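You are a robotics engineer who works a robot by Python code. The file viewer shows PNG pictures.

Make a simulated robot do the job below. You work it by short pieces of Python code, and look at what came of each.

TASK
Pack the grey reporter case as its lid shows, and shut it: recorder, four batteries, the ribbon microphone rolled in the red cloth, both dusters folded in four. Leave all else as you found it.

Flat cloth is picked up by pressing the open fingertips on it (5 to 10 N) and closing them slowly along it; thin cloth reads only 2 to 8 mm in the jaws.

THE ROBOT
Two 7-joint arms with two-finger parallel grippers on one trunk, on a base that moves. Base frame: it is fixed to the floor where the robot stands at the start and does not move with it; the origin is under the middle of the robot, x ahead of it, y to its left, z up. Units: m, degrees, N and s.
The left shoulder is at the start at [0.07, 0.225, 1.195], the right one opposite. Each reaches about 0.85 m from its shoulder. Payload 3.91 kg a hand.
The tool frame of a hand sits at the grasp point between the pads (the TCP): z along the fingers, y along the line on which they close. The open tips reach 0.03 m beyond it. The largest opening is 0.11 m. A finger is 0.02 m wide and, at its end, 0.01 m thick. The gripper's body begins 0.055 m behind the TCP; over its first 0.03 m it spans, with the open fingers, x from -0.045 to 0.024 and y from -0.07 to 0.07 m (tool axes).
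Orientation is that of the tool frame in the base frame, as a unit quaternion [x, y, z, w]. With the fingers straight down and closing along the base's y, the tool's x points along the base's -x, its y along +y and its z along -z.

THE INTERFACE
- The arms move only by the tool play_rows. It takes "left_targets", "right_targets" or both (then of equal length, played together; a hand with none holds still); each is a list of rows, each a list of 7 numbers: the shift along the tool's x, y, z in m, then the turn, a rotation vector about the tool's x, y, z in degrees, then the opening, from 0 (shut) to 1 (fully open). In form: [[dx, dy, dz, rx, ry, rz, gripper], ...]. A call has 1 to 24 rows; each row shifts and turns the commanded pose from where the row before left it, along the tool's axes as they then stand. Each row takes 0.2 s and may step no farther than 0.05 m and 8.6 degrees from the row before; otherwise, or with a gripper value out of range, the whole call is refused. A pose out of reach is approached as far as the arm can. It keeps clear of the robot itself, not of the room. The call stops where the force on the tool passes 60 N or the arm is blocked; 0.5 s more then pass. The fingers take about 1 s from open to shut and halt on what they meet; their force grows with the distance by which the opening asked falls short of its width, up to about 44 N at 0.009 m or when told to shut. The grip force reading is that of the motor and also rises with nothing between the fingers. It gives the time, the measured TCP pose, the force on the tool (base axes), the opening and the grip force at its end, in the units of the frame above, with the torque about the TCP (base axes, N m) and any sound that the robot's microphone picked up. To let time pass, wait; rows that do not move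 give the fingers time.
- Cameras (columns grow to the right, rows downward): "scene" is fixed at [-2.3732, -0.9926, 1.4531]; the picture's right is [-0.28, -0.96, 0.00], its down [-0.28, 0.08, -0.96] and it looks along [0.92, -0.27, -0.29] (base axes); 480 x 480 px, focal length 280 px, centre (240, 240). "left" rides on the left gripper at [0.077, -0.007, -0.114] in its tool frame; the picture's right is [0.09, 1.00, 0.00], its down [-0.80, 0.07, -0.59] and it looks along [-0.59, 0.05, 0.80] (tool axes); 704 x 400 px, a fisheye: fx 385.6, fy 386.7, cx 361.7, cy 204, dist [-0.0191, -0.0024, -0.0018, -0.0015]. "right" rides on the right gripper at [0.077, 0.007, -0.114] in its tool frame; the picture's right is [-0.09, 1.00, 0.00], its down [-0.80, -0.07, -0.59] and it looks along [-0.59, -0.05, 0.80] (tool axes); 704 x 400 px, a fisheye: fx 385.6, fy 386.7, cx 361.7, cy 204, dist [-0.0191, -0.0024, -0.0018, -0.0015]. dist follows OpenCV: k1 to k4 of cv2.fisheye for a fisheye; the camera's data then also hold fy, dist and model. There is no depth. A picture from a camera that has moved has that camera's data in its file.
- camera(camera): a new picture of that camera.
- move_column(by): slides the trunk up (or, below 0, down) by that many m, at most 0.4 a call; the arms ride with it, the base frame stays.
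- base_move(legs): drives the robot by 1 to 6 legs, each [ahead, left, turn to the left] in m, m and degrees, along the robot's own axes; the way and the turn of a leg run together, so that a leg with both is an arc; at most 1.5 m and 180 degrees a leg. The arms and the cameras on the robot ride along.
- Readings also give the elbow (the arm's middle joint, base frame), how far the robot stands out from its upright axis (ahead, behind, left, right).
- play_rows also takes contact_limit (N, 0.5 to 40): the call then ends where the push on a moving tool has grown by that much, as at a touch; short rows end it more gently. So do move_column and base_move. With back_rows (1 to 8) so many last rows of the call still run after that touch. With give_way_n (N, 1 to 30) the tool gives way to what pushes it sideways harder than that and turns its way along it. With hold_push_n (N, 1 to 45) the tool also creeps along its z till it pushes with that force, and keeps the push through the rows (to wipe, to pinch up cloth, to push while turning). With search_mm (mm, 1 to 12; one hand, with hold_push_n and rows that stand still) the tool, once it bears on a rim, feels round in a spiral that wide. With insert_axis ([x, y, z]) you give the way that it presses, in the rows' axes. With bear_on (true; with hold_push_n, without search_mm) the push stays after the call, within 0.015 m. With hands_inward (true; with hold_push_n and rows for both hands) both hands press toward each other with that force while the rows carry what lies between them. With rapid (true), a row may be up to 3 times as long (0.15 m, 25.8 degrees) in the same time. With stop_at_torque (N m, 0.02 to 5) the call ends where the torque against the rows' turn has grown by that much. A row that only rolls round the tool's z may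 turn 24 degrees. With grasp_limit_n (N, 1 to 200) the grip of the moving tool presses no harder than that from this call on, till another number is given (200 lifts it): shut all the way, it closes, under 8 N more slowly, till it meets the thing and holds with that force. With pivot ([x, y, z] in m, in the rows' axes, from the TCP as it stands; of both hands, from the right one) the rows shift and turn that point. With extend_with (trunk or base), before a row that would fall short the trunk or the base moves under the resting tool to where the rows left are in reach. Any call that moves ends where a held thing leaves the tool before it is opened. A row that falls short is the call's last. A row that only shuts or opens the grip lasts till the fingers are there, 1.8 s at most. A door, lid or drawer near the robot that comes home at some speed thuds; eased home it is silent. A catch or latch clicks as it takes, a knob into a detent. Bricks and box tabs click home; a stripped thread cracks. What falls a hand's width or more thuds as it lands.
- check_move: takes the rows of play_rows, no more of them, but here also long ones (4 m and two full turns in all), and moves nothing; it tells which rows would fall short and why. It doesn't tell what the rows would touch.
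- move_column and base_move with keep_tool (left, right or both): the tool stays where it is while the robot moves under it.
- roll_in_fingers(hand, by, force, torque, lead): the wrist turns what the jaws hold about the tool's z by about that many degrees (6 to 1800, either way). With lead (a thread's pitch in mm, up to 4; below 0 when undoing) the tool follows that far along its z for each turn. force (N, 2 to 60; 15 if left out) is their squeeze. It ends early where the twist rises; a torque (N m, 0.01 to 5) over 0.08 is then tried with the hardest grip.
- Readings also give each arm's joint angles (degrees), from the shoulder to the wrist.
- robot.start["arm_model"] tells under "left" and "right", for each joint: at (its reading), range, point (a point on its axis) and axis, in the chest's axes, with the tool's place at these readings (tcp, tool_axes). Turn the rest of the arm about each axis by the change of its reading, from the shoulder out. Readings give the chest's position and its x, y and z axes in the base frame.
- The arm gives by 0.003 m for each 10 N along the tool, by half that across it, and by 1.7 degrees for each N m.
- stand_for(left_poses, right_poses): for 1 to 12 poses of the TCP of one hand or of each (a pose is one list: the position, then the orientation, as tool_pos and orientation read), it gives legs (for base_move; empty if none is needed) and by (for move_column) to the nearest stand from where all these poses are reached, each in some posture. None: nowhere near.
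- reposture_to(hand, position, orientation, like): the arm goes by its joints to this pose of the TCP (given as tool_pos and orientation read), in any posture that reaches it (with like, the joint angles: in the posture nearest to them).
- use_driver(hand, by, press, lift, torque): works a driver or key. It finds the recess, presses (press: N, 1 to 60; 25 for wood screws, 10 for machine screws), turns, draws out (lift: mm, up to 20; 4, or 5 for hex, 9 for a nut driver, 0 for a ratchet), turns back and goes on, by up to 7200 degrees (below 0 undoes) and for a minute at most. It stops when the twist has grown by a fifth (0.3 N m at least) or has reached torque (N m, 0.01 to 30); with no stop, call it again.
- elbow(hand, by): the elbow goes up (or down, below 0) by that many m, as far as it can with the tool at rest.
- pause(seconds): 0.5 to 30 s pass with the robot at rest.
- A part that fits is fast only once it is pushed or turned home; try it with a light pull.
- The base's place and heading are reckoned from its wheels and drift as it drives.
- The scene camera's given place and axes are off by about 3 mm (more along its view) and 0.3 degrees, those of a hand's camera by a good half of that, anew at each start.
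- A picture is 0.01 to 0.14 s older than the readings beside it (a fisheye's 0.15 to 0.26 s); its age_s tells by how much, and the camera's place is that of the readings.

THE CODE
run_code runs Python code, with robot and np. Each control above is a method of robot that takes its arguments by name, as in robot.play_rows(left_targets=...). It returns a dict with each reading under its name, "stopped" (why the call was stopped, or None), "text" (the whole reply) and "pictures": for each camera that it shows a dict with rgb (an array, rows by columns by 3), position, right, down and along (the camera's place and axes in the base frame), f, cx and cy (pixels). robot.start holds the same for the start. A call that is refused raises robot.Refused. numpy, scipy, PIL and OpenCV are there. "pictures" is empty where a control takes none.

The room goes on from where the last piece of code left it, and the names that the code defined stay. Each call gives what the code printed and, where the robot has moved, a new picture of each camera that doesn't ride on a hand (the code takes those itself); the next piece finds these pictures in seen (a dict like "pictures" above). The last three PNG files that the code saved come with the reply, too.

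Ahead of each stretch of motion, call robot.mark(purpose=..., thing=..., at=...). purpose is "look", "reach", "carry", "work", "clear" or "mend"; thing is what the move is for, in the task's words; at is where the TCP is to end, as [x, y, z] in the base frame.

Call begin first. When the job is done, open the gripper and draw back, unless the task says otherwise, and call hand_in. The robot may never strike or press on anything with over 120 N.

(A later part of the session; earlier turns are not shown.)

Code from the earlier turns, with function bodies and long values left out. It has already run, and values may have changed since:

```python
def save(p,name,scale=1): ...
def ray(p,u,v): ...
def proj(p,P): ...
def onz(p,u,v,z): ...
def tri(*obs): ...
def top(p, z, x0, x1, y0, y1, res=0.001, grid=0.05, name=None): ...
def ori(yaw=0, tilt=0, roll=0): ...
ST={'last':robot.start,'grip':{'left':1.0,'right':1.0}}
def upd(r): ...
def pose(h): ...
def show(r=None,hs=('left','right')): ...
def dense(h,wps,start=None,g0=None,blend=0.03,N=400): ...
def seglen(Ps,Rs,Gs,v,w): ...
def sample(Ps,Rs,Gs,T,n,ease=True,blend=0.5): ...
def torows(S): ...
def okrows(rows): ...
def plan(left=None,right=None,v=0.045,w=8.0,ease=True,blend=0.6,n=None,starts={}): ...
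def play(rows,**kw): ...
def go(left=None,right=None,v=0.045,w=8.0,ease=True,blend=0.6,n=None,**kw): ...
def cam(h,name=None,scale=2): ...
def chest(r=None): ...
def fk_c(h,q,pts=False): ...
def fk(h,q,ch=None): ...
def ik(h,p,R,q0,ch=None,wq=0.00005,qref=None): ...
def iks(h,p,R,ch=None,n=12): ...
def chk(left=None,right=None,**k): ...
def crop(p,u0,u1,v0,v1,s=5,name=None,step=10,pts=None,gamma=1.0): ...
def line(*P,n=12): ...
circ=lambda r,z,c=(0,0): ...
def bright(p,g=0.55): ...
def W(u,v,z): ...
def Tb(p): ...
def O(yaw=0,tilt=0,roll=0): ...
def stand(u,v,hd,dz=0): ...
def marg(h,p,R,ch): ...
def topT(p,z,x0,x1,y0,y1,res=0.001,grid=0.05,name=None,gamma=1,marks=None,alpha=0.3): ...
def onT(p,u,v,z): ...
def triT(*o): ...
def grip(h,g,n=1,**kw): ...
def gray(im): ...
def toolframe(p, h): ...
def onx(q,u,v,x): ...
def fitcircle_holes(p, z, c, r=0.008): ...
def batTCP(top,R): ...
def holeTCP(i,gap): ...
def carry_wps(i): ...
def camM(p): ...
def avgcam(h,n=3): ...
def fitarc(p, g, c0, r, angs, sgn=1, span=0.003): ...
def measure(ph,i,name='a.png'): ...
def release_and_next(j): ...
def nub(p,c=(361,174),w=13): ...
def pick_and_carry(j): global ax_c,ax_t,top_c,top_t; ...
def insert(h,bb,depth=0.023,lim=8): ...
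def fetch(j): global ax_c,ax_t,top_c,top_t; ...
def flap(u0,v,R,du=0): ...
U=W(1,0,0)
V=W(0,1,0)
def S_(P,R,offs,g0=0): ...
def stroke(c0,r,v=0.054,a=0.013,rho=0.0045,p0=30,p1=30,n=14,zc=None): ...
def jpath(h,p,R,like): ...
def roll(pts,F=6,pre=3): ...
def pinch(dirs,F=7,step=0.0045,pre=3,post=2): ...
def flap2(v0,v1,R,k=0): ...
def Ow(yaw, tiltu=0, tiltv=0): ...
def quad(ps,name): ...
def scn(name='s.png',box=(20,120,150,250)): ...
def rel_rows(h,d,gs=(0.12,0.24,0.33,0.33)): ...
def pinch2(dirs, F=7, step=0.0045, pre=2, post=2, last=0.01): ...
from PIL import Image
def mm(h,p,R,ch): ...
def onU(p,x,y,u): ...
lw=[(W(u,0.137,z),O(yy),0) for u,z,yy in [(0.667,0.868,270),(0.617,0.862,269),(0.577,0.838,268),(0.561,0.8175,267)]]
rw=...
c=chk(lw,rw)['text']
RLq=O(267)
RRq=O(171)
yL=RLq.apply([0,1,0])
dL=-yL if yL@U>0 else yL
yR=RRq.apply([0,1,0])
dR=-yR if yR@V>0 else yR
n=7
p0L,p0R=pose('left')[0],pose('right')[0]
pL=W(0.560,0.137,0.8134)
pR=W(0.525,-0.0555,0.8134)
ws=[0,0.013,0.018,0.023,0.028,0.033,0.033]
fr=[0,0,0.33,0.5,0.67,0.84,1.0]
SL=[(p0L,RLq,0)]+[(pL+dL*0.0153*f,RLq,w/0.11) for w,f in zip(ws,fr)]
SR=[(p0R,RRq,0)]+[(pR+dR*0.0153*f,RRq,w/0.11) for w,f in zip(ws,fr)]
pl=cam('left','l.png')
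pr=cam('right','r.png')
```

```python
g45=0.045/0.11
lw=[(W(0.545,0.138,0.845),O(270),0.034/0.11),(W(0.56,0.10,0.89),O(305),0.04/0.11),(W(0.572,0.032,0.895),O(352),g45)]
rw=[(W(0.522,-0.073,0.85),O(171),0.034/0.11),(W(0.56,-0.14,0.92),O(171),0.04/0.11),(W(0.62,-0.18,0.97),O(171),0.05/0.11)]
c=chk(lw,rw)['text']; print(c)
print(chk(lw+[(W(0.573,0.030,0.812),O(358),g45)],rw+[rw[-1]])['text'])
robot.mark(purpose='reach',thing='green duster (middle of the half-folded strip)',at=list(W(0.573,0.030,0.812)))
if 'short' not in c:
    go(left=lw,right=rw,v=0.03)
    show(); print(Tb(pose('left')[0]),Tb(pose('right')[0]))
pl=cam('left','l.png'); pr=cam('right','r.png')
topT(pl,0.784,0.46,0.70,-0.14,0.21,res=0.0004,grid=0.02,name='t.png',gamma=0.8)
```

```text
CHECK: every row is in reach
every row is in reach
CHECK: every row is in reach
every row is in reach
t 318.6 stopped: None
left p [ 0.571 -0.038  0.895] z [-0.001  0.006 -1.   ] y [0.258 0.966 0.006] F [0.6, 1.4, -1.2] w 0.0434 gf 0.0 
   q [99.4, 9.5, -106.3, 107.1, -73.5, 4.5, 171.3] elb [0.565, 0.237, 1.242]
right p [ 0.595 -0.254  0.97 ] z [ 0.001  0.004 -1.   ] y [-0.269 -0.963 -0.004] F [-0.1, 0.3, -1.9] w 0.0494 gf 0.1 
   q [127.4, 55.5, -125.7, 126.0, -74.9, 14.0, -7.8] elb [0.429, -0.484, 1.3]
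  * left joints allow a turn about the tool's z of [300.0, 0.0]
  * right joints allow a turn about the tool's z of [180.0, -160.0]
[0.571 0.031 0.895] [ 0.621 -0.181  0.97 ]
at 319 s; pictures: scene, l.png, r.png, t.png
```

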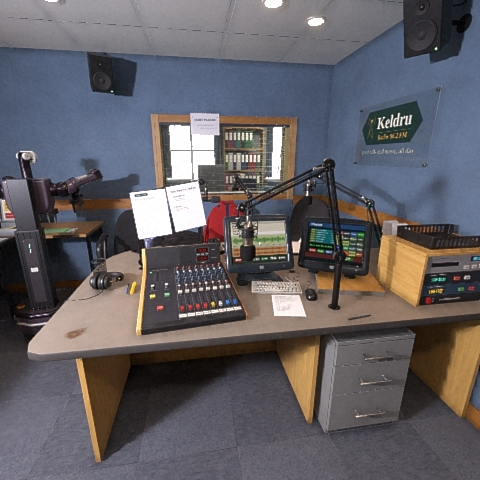

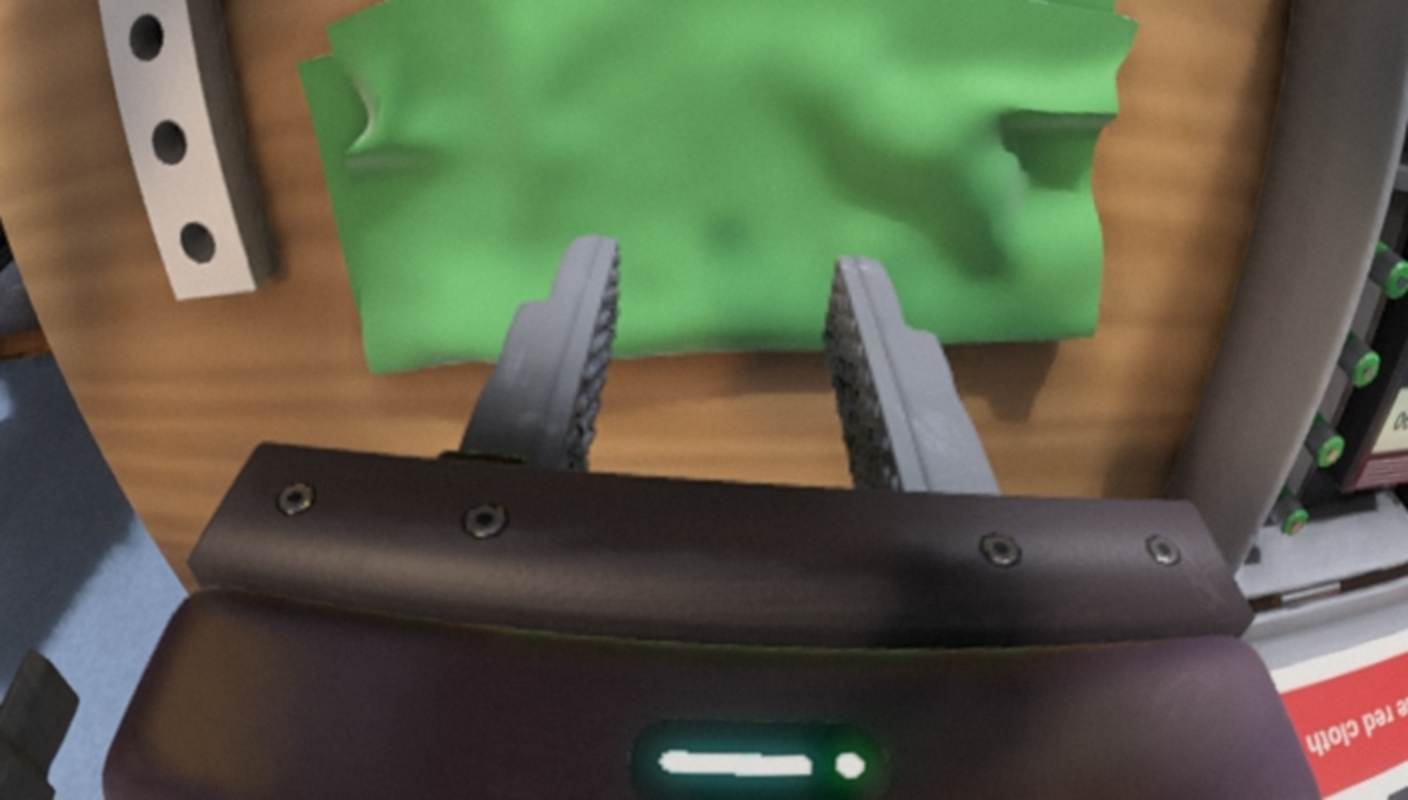

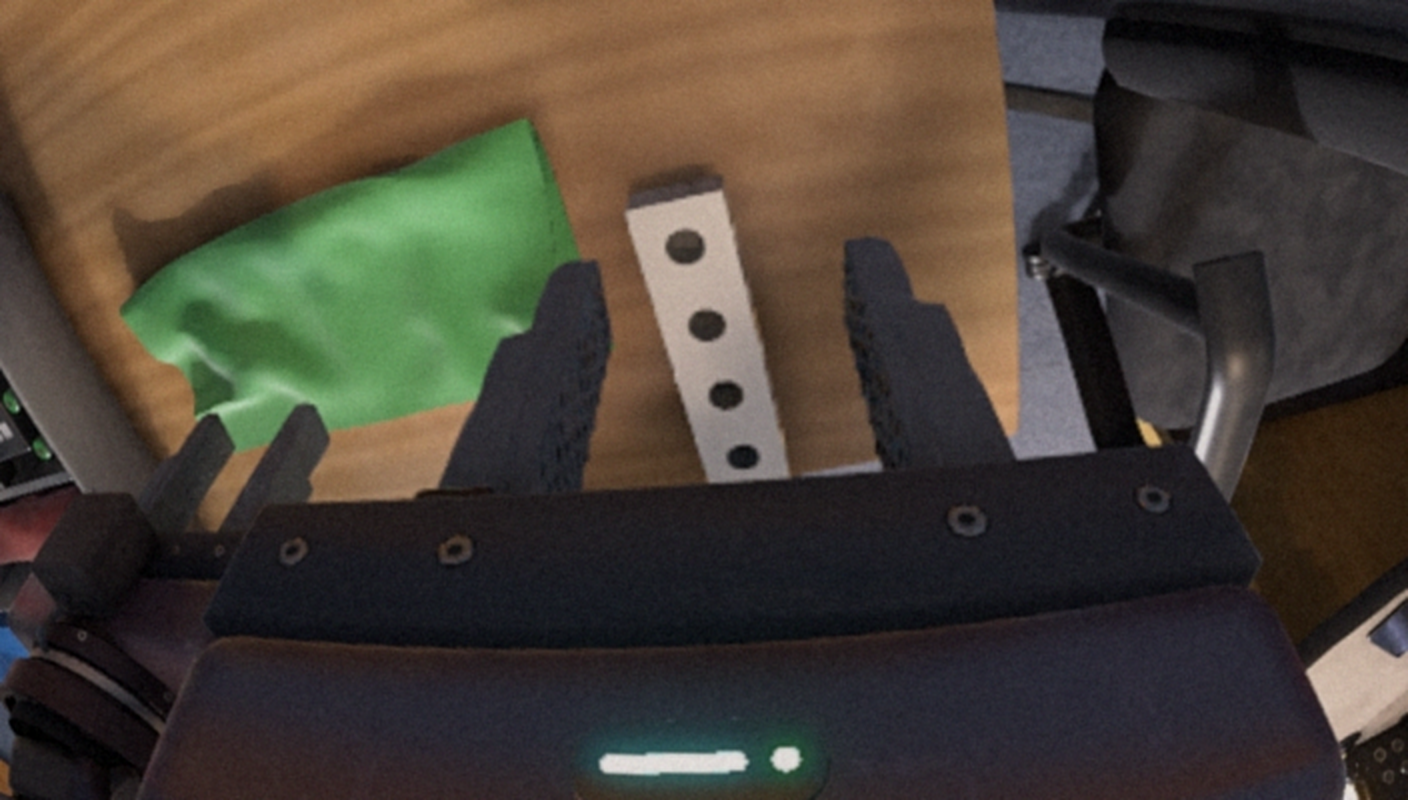

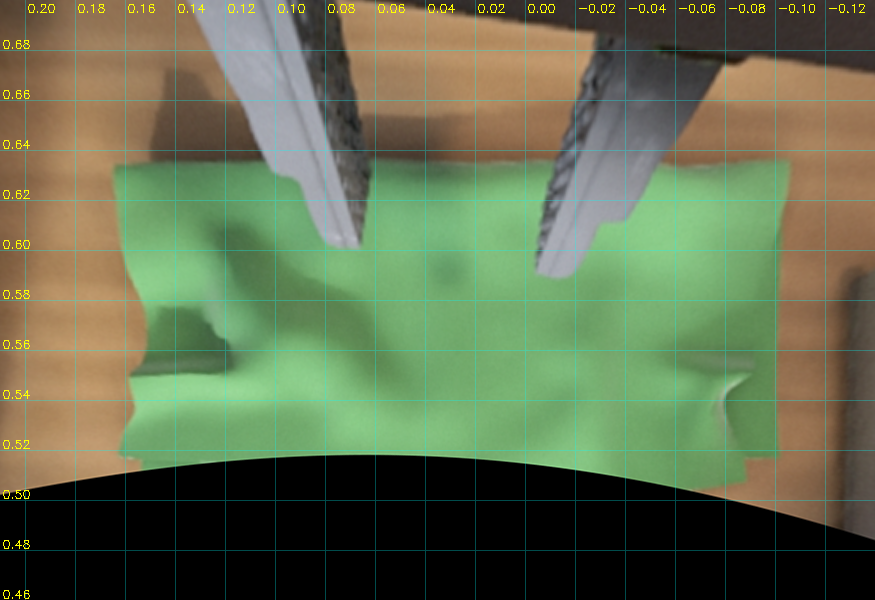

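```python
for hd in [7.4,12,17,22]:
    ch=stand(0.204,0.003,hd,0)
    print('hd',hd)
    q0=np.array(ST['last']['left_joint angles'],float)
    for y in (356,359):
        q,e,m=ik('left',W(0.570,0.029,0.812),O(y),q0,ch); print('  pinch',y,round(e*1000),round(m,1),np.round(q))
    for p,t in [((0.79,0.40,1.14),45),((0.62,0.40,1.12),30),((0.50,0.40,1.02),20),((0.445,0.40,0.88),0),((0.445,0.40,0.88),20)]:
        print('  lid',p,t,mm('left',W(*p),Ow(360,t,0),ch))
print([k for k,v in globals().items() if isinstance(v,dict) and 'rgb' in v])
```

```text
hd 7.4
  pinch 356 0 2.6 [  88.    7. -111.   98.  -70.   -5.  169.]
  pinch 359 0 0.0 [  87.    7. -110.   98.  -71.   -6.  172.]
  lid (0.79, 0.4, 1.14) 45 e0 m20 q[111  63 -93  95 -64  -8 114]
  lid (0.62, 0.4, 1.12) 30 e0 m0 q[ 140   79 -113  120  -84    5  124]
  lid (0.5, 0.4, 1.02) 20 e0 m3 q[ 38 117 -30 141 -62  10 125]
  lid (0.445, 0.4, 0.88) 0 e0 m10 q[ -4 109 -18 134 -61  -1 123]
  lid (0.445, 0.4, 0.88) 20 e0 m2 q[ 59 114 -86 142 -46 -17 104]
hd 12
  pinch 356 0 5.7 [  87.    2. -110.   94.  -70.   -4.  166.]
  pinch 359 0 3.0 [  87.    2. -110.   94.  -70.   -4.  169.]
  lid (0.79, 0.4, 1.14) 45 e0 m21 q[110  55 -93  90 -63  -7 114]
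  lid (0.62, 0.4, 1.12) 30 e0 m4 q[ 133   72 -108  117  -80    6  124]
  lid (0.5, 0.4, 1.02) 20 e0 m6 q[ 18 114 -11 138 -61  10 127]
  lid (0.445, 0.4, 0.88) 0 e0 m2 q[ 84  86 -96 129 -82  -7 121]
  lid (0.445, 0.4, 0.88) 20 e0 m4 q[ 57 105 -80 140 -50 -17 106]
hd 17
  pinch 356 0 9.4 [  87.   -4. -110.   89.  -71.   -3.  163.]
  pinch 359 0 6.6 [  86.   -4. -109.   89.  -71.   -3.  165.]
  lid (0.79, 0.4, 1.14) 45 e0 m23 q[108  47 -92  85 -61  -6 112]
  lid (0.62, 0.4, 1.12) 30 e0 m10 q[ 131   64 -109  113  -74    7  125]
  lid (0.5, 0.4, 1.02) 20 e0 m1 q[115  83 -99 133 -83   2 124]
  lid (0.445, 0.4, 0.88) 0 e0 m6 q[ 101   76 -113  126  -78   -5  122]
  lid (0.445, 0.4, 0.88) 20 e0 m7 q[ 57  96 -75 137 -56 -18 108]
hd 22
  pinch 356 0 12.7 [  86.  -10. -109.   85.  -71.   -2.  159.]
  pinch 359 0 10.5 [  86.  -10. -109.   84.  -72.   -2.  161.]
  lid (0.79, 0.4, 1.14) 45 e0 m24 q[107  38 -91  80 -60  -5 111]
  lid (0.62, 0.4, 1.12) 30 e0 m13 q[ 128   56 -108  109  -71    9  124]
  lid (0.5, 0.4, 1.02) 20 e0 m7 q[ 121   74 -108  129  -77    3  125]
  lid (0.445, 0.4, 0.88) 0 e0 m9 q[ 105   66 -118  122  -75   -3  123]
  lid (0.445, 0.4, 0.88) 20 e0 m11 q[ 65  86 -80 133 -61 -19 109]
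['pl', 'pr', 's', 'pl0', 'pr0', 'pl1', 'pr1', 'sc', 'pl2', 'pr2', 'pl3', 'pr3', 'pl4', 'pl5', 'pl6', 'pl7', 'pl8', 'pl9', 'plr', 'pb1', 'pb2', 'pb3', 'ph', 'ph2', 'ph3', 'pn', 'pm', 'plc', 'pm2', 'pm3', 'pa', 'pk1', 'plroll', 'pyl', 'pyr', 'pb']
at 319 s; pictures: none, as the robot has not moved
```

```python
names=['pl0','pr0','pl1','pr1','pl2','pr2','pl3','pr3','pl4','pl5','pl6','pl7','pl8','pl9','plr','pb1','ph','pn','pm','plc','pa','pk1','plroll','pb']
from PIL import ImageDraw
im=Image.new('RGB',(4*440,6*250))
for i,n in enumerate(names):
    a=Image.fromarray(np.asarray(globals()[n]['rgb']).astype(np.uint8)).resize((440,250)); ImageDraw.Draw(a).text((5,5),n,fill=(255,255,0)); im.paste(a,((i%4)*440,(i//4)*250))
im.save('q.png')
```

```text
at 319 s; pictures: q.png
```

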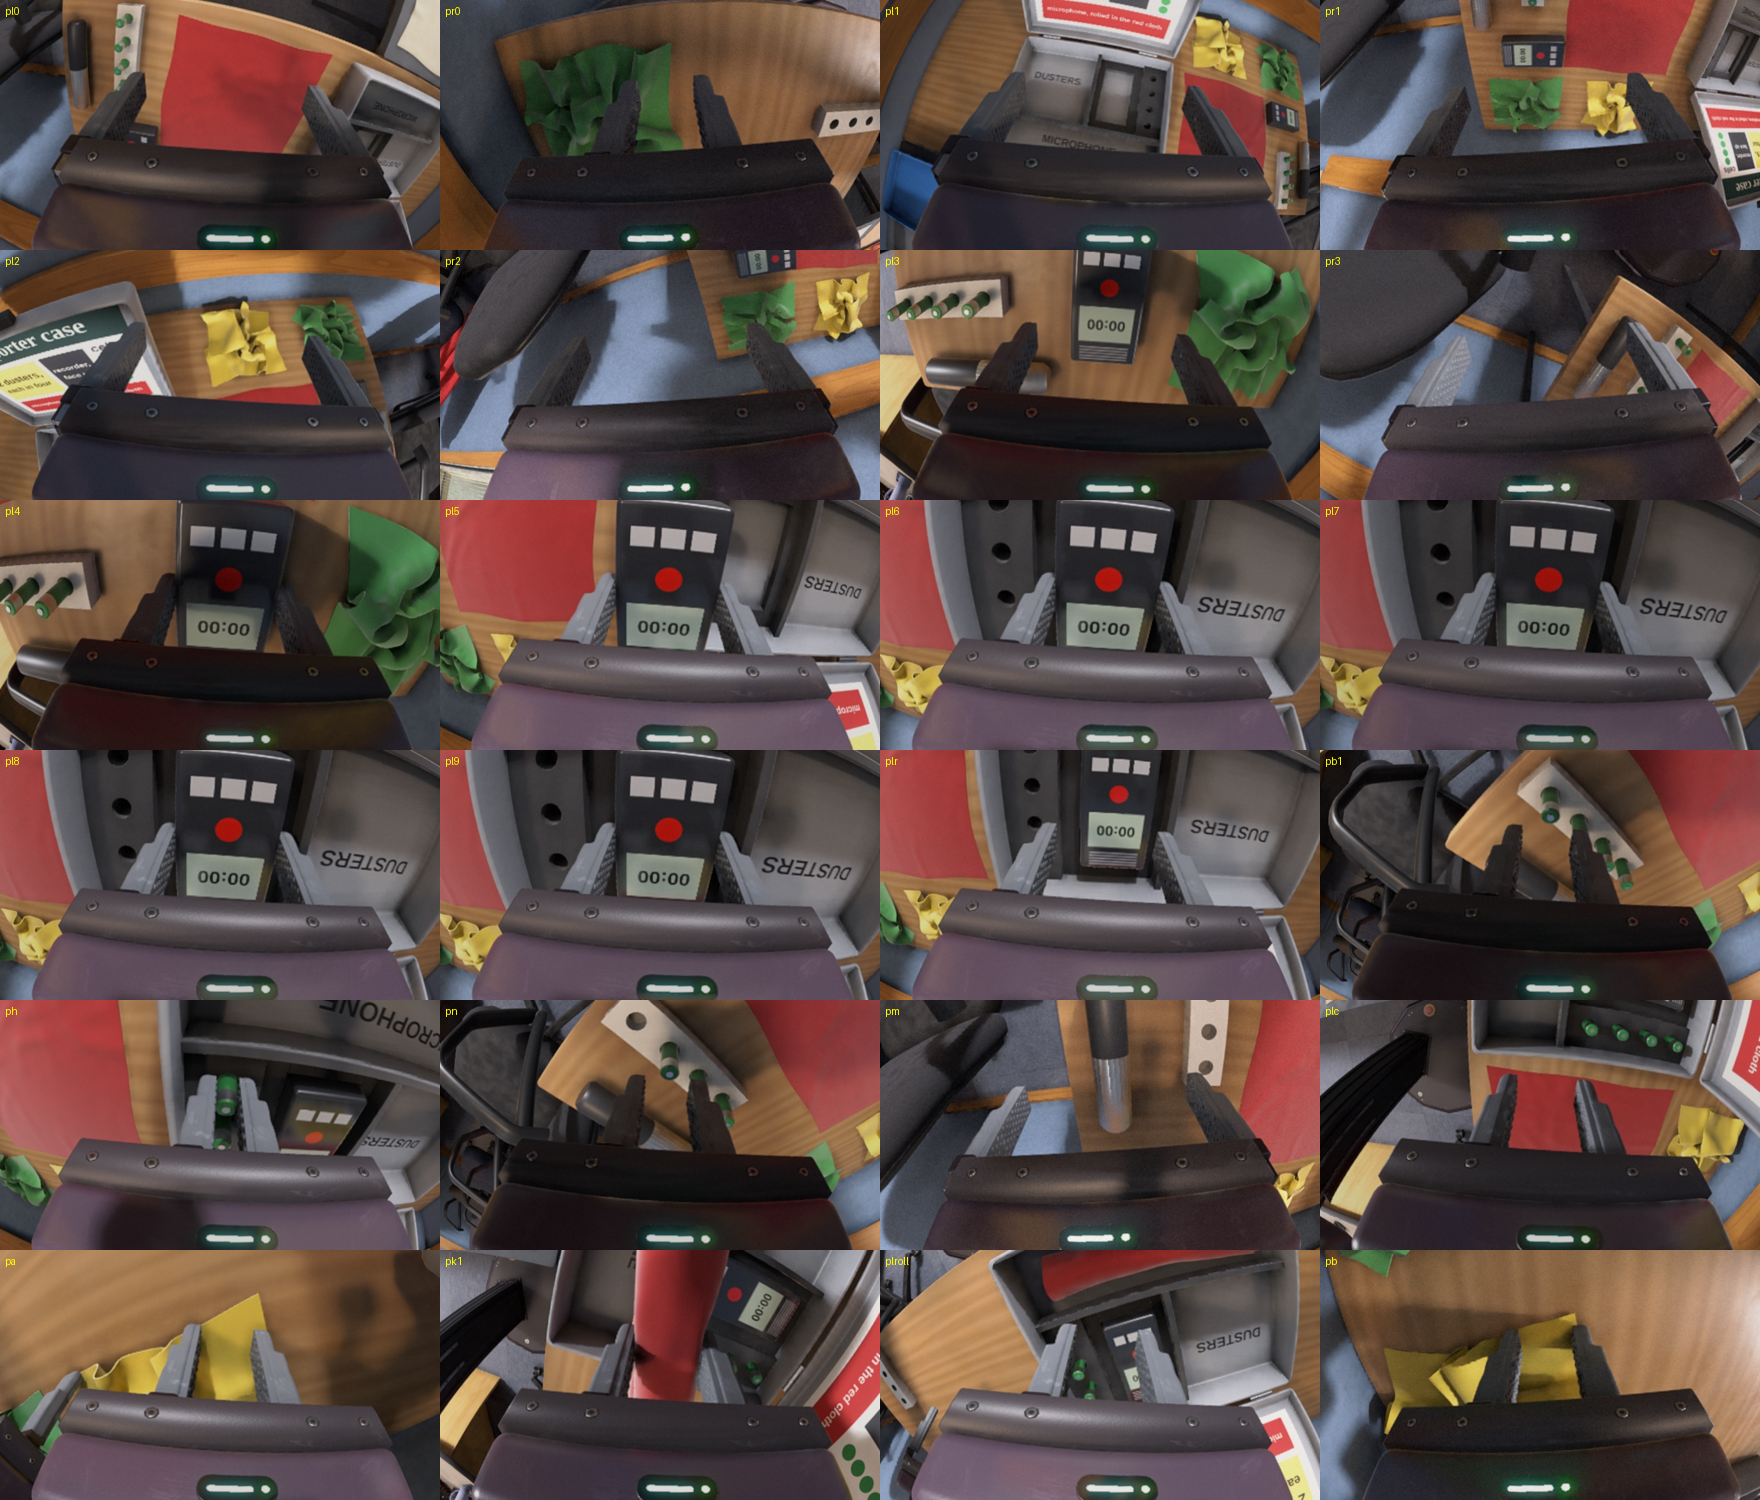

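```python
upd(robot.base_move(legs=[[0,0,12]],keep_tool='both',contact_limit=15))
show(); print(ST['last']['robot x, y, heading'],Tb(pose('left')[0]),Tb(pose('right')[0]))
pl=cam('left','l.png'); pr=cam('right','r.png')
topT(pl,0.784,0.46,0.70,-0.14,0.21,res=0.0004,grid=0.02,name='t.png',gamma=0.8)
```

```text
t 320.9 stopped: None
left p [ 0.571 -0.04   0.895] z [-0.001  0.006 -1.   ] y [0.264 0.965 0.006] F [3.1, 0.8, -0.4] w 0.0434 gf 0.0 
   q [99.7, -4.9, -105.7, 96.1, -72.8, 7.7, 163.1] elb [0.518, 0.231, 1.242]
right p [ 0.593 -0.255  0.969] z [ 0.     0.002 -1.   ] y [-0.273 -0.962 -0.002] F [0.7, 0.6, -0.7] w 0.0494 gf 0.1 
   q [147.1, 76.0, -142.7, 134.9, -84.1, 10.6, -8.1] elb [0.437, -0.497, 1.26]
[0.2004, -0.0247, 12.3] [0.572 0.029 0.895] [ 0.62  -0.182  0.969]
at 321 s; pictures: scene, l.png, r.png, t.png
```

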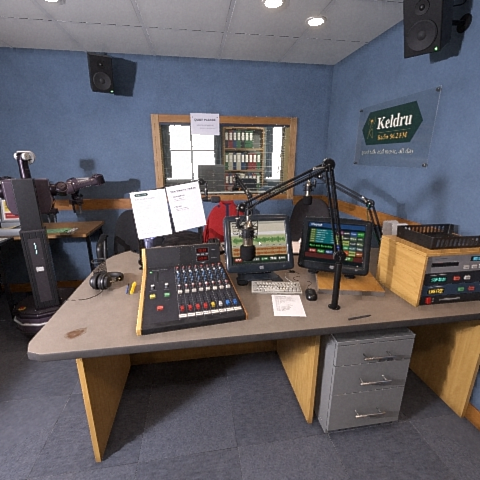

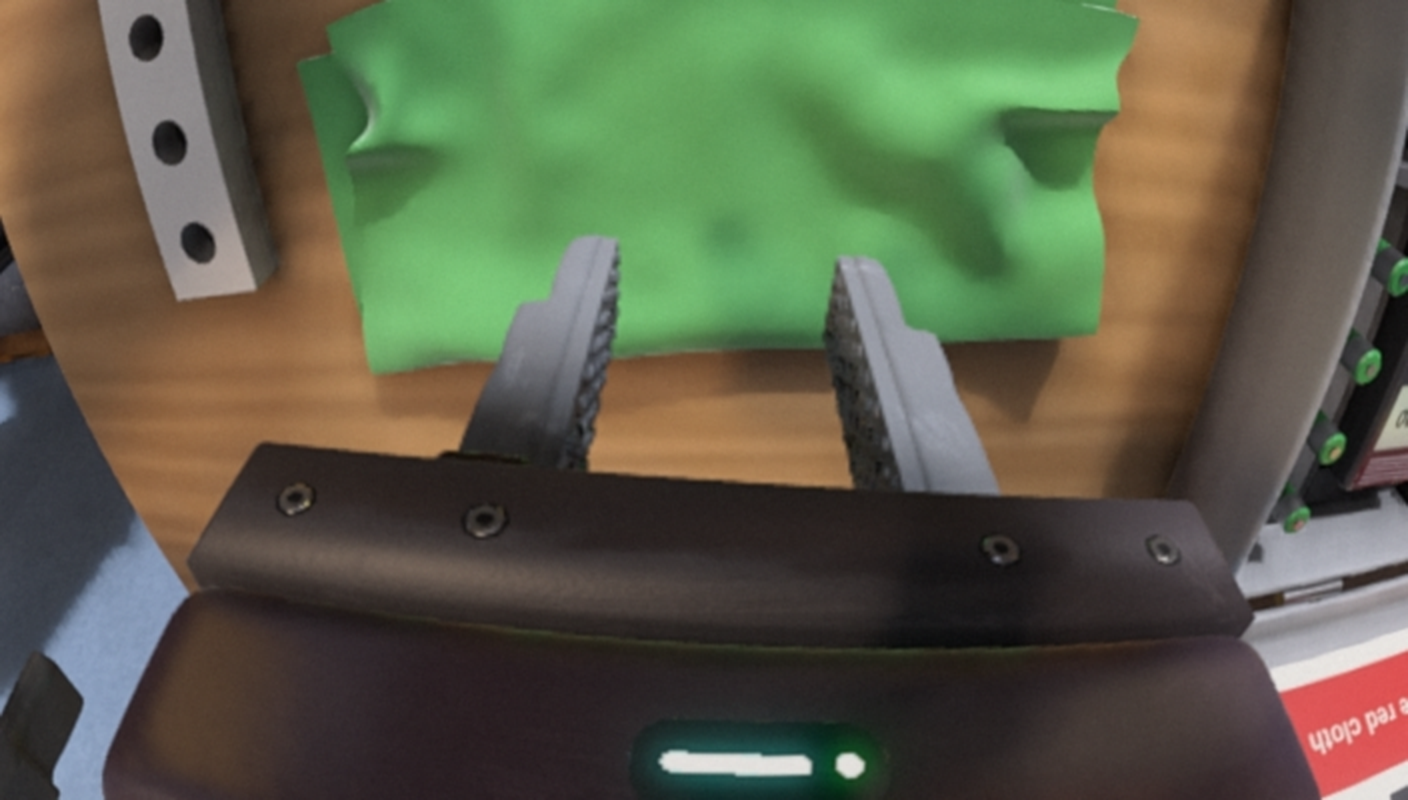

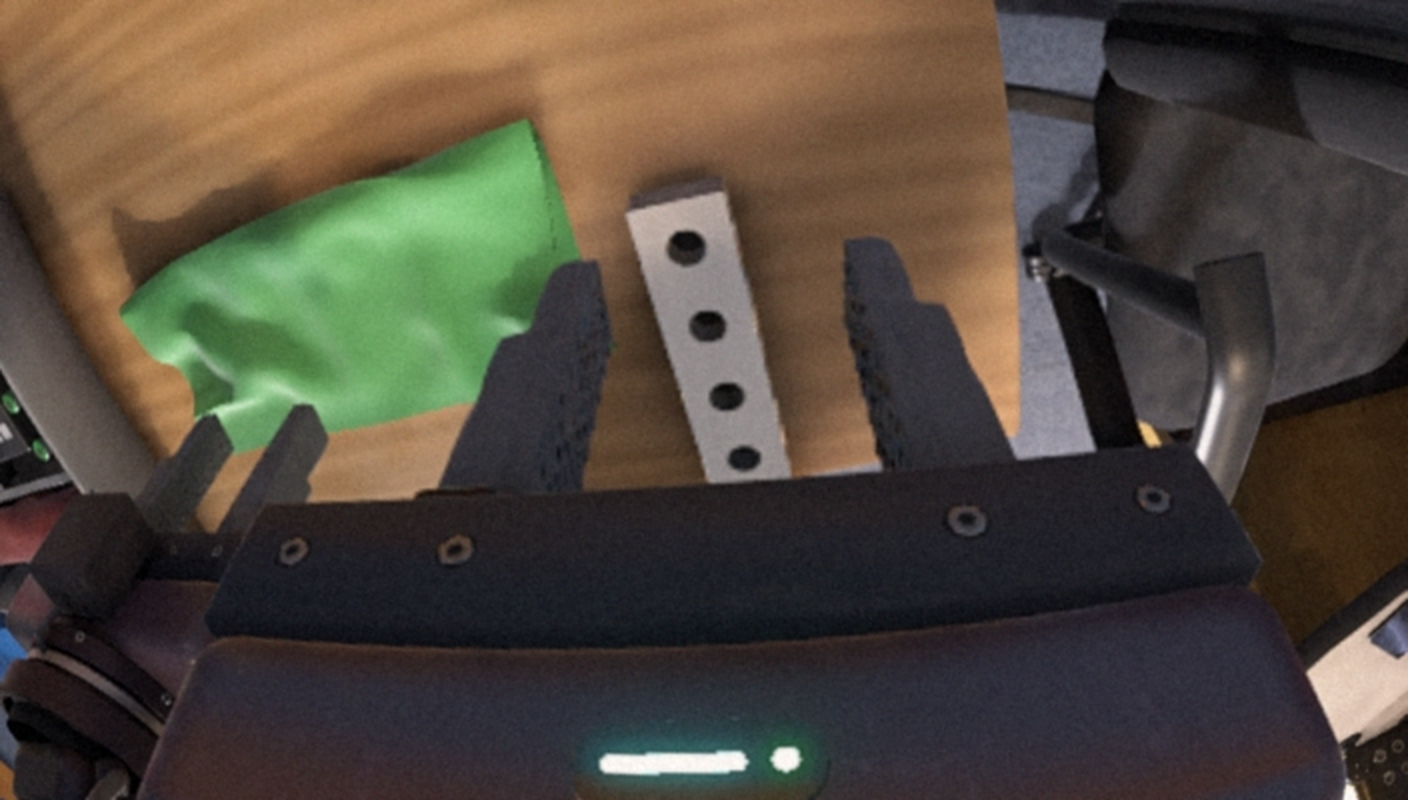

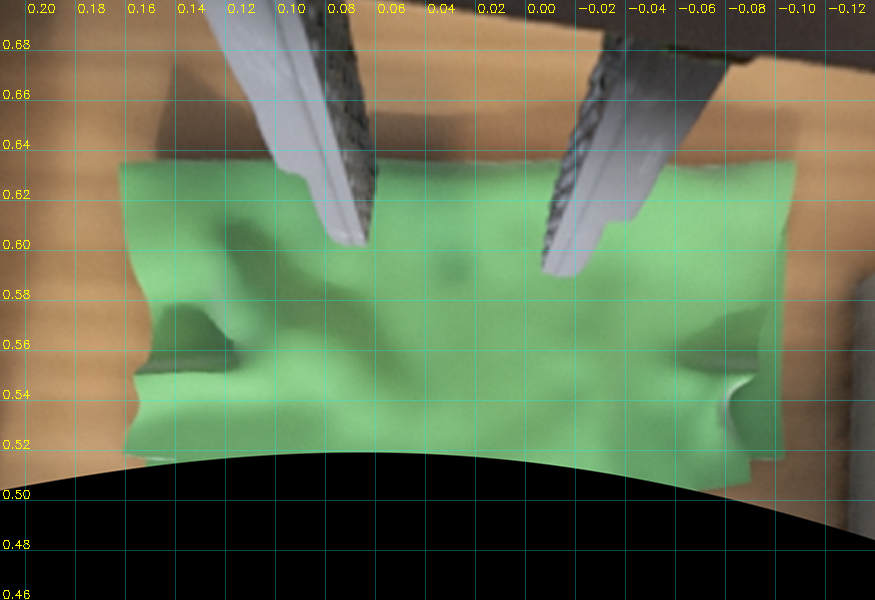

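```python
lw=[(W(0.571,0.027,0.8150),O(359.5),g45)]
c=chk(lw)['text']; print(c)
if 'short' not in c:
    go(left=lw,v=0.03)
    show(hs=['left'])
    pinch2({'left':None},F=8)
    show(hs=['left']); print(Tb(pose('left')[0]))
pl=cam('left','l.png'); pr=cam('right','r.png')
```

```text
CHECK: every row is in reach
every row is in reach
t 322.1 stopped: None
left p [ 0.57  -0.042  0.815] z [ 0.006 -0.    -1.   ] y [0.134 0.991 0.   ] F [0.1, 1.7, -0.1] w 0.0434 gf 0.1 
   q [90.6, -7.4, -113.1, 90.3, -66.6, 0.0, 167.6] elb [0.522, 0.219, 1.193]
  * left joints allow a turn about the tool's z of [130.0, -10.0]
t 330.8 stopped: None
left p [ 0.57  -0.043  0.812] z [ 0.006 -0.004 -1.   ] y [ 0.134  0.991 -0.004] F [0.6, 0.5, 5.8] w 0.0089 gf 36.0 
   q [90.0, -7.3, -113.0, 89.9, -66.6, -0.5, 167.2] elb [0.522, 0.22, 1.19]
  * left_mean force [0.27, 0.47, 8.31]
  * right_mean force [0.46, 0.71, -0.88]
  * left joints allow a turn about the tool's z of [130.0, -10.0]
[0.571 0.026 0.812]
at 331 s; pictures: scene, l.png, r.png
```

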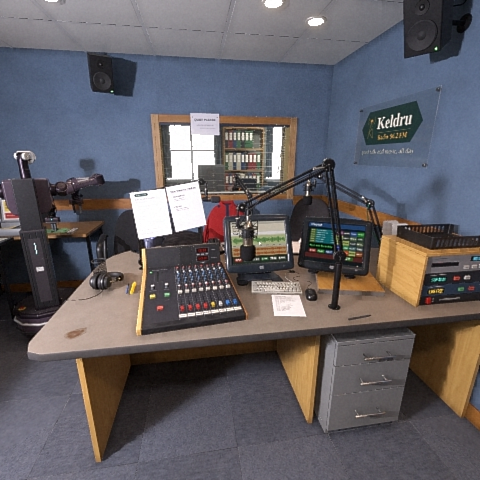

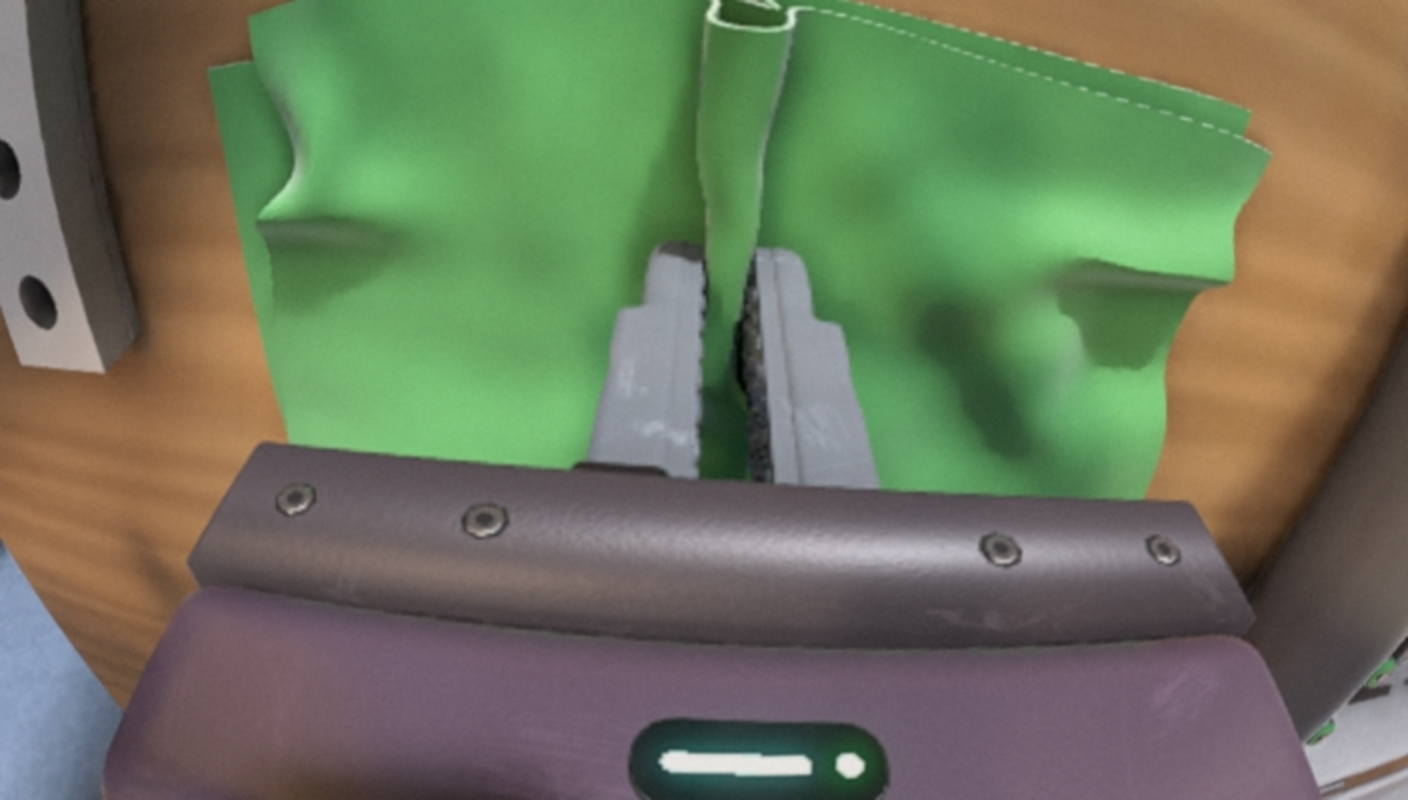

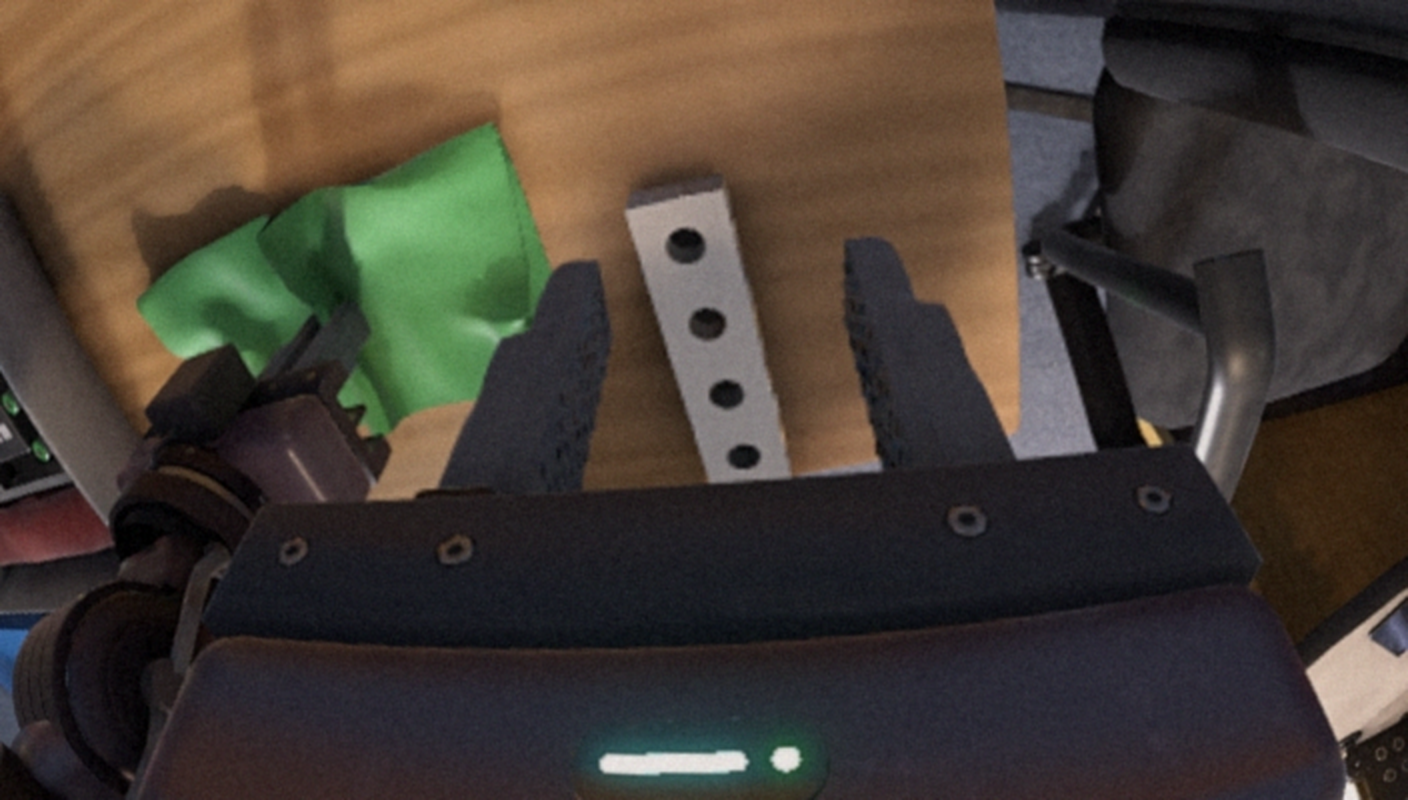

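```python
robot.mark(purpose='carry',thing='green duster, folded in four, to the dusters compartment',at=list(W(0.639,0.523,0.842)))
lw=[(W(0.573,0.028,0.935),O(359.5),0),(W(0.595,0.075,0.985),O(359.5),0)]
c=chk(lw)['text']; print(c)
if 'short' not in c:
    go(left=lw,v=0.025)
show(hs=['left']); print(Tb(pose('left')[0]))
pl=cam('left','l.png'); pr=cam('right','r.png')
topT(pl,0.818,0.45,0.80,0.15,0.50,res=0.0005,grid=0.05,name='t.png')
```

```text
CHECK: every row is in reach
every row is in reach
t 333.3 stopped: None
left p [0.6   0.004 0.982] z [-0.006 -0.002 -1.   ] y [ 0.124  0.992 -0.002] F [1.8, -0.7, -2.1] w 0.0086 gf 34.6 
   q [112.9, 3.3, -103.8, 99.2, -74.0, 20.7, 166.5] elb [0.495, 0.269, 1.31]
  * left joints allow a turn about the tool's z of [260.0, -10.0]
[0.596 0.076 0.982]
at 334 s; pictures: scene, l.png, r.png, t.png
```

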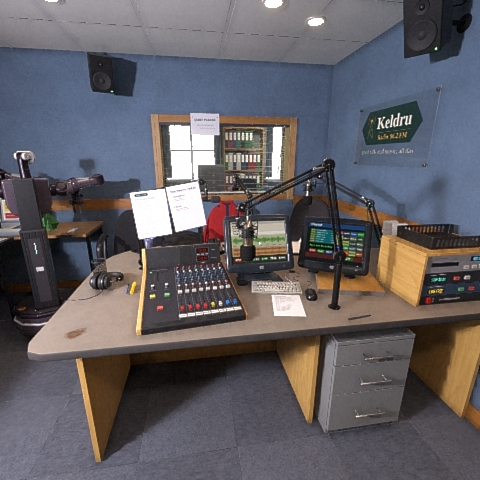

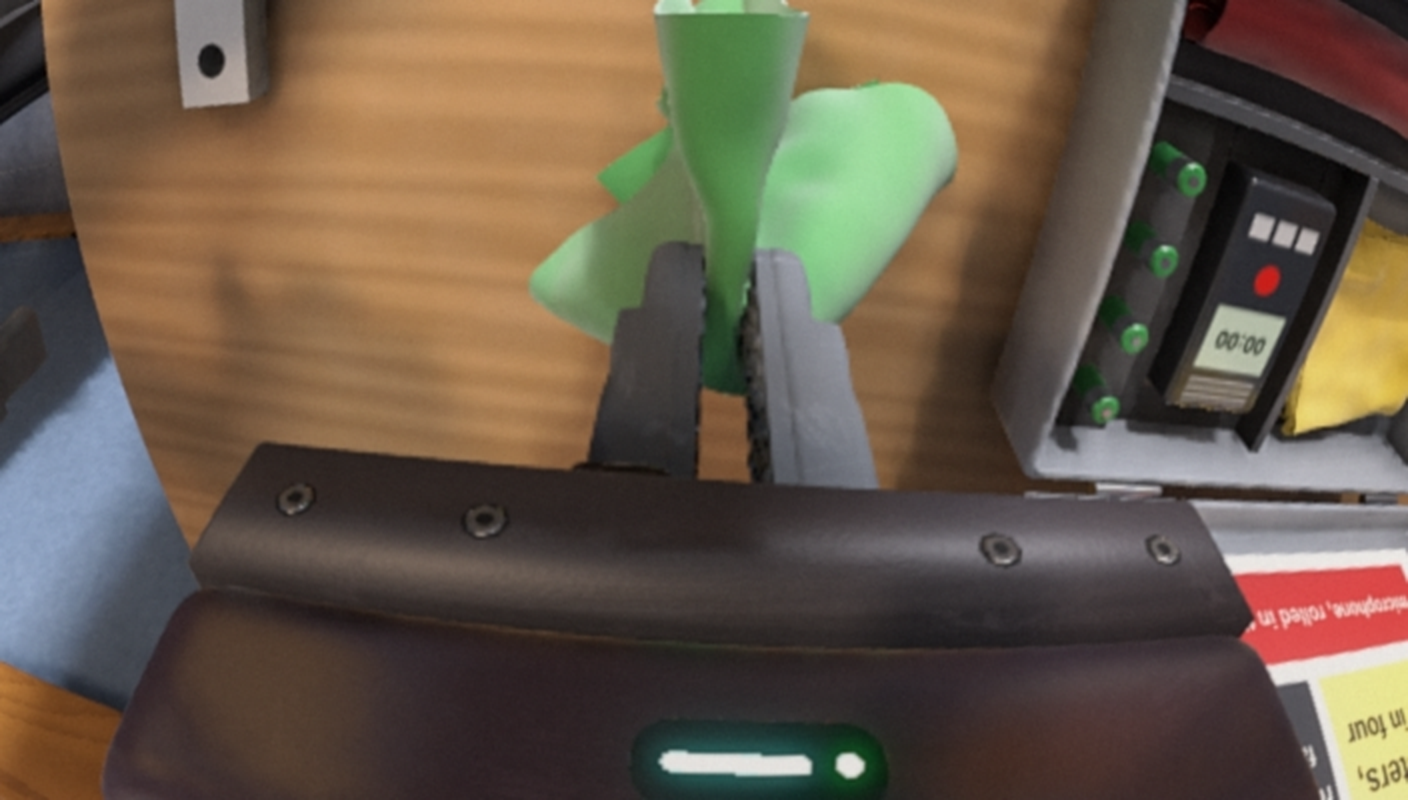

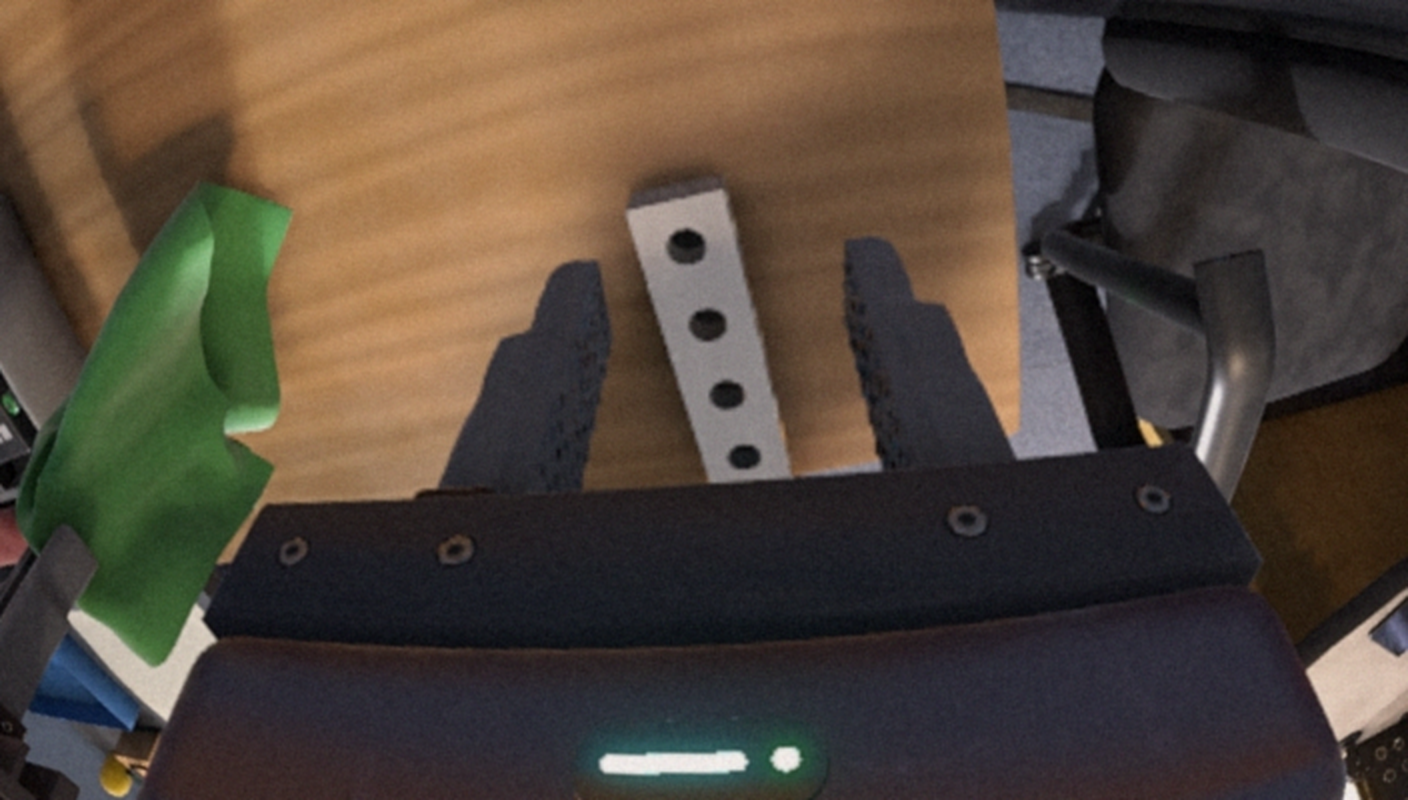

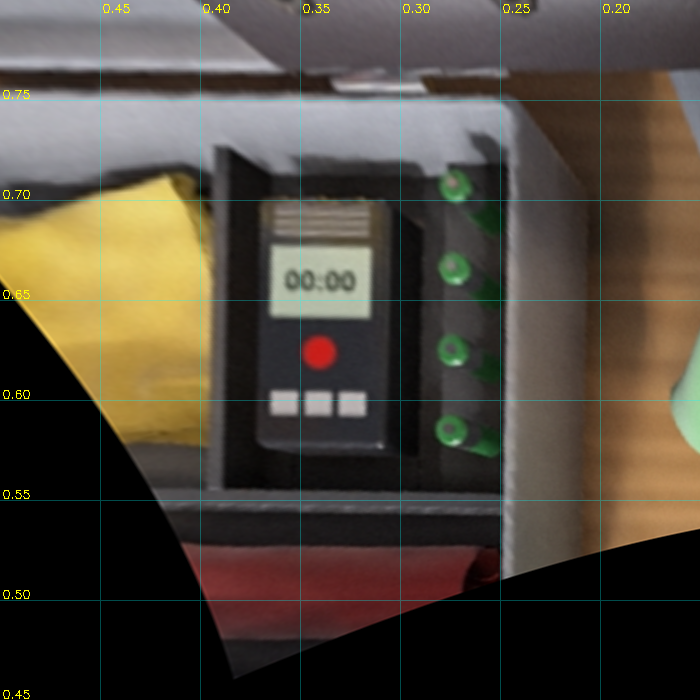

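```python
wp=[(W(0.632,0.165,0.948),O(360),0),(W(0.641,0.225,0.915),O(360),0),(W(0.641,0.27,0.892),O(360),0),(W(0.641,0.32,0.888),O(360),0),(W(0.641,0.42,0.876),O(360),0),(W(0.641,0.485,0.857),O(360),0),(W(0.641,0.521,0.843),O(360),0)]
c=chk(wp)['text']; print(c)
if 'short' not in c:
    go(left=wp,v=0.022)
show(hs=['left']); print(Tb(pose('left')[0]))
pl=cam('left','l.png'); pr=cam('right','r.png')
```

```text
CHECK: every row is in reach
every row is in reach
t 339.5 stopped: None
left p [0.7   0.44  0.845] z [ 0.004  0.004 -1.   ] y [0.126 0.992 0.004] F [1.7, 0.3, -1.8] w 0.0086 gf 34.9 
   q [97.6, 37.9, -125.2, 64.0, -64.1, 18.0, 99.0] elb [0.425, 0.432, 1.219]
  * left joints allow a turn about the tool's z of [280.0, -80.0]
[0.642 0.521 0.845]
at 340 s; pictures: scene, l.png, r.png
```

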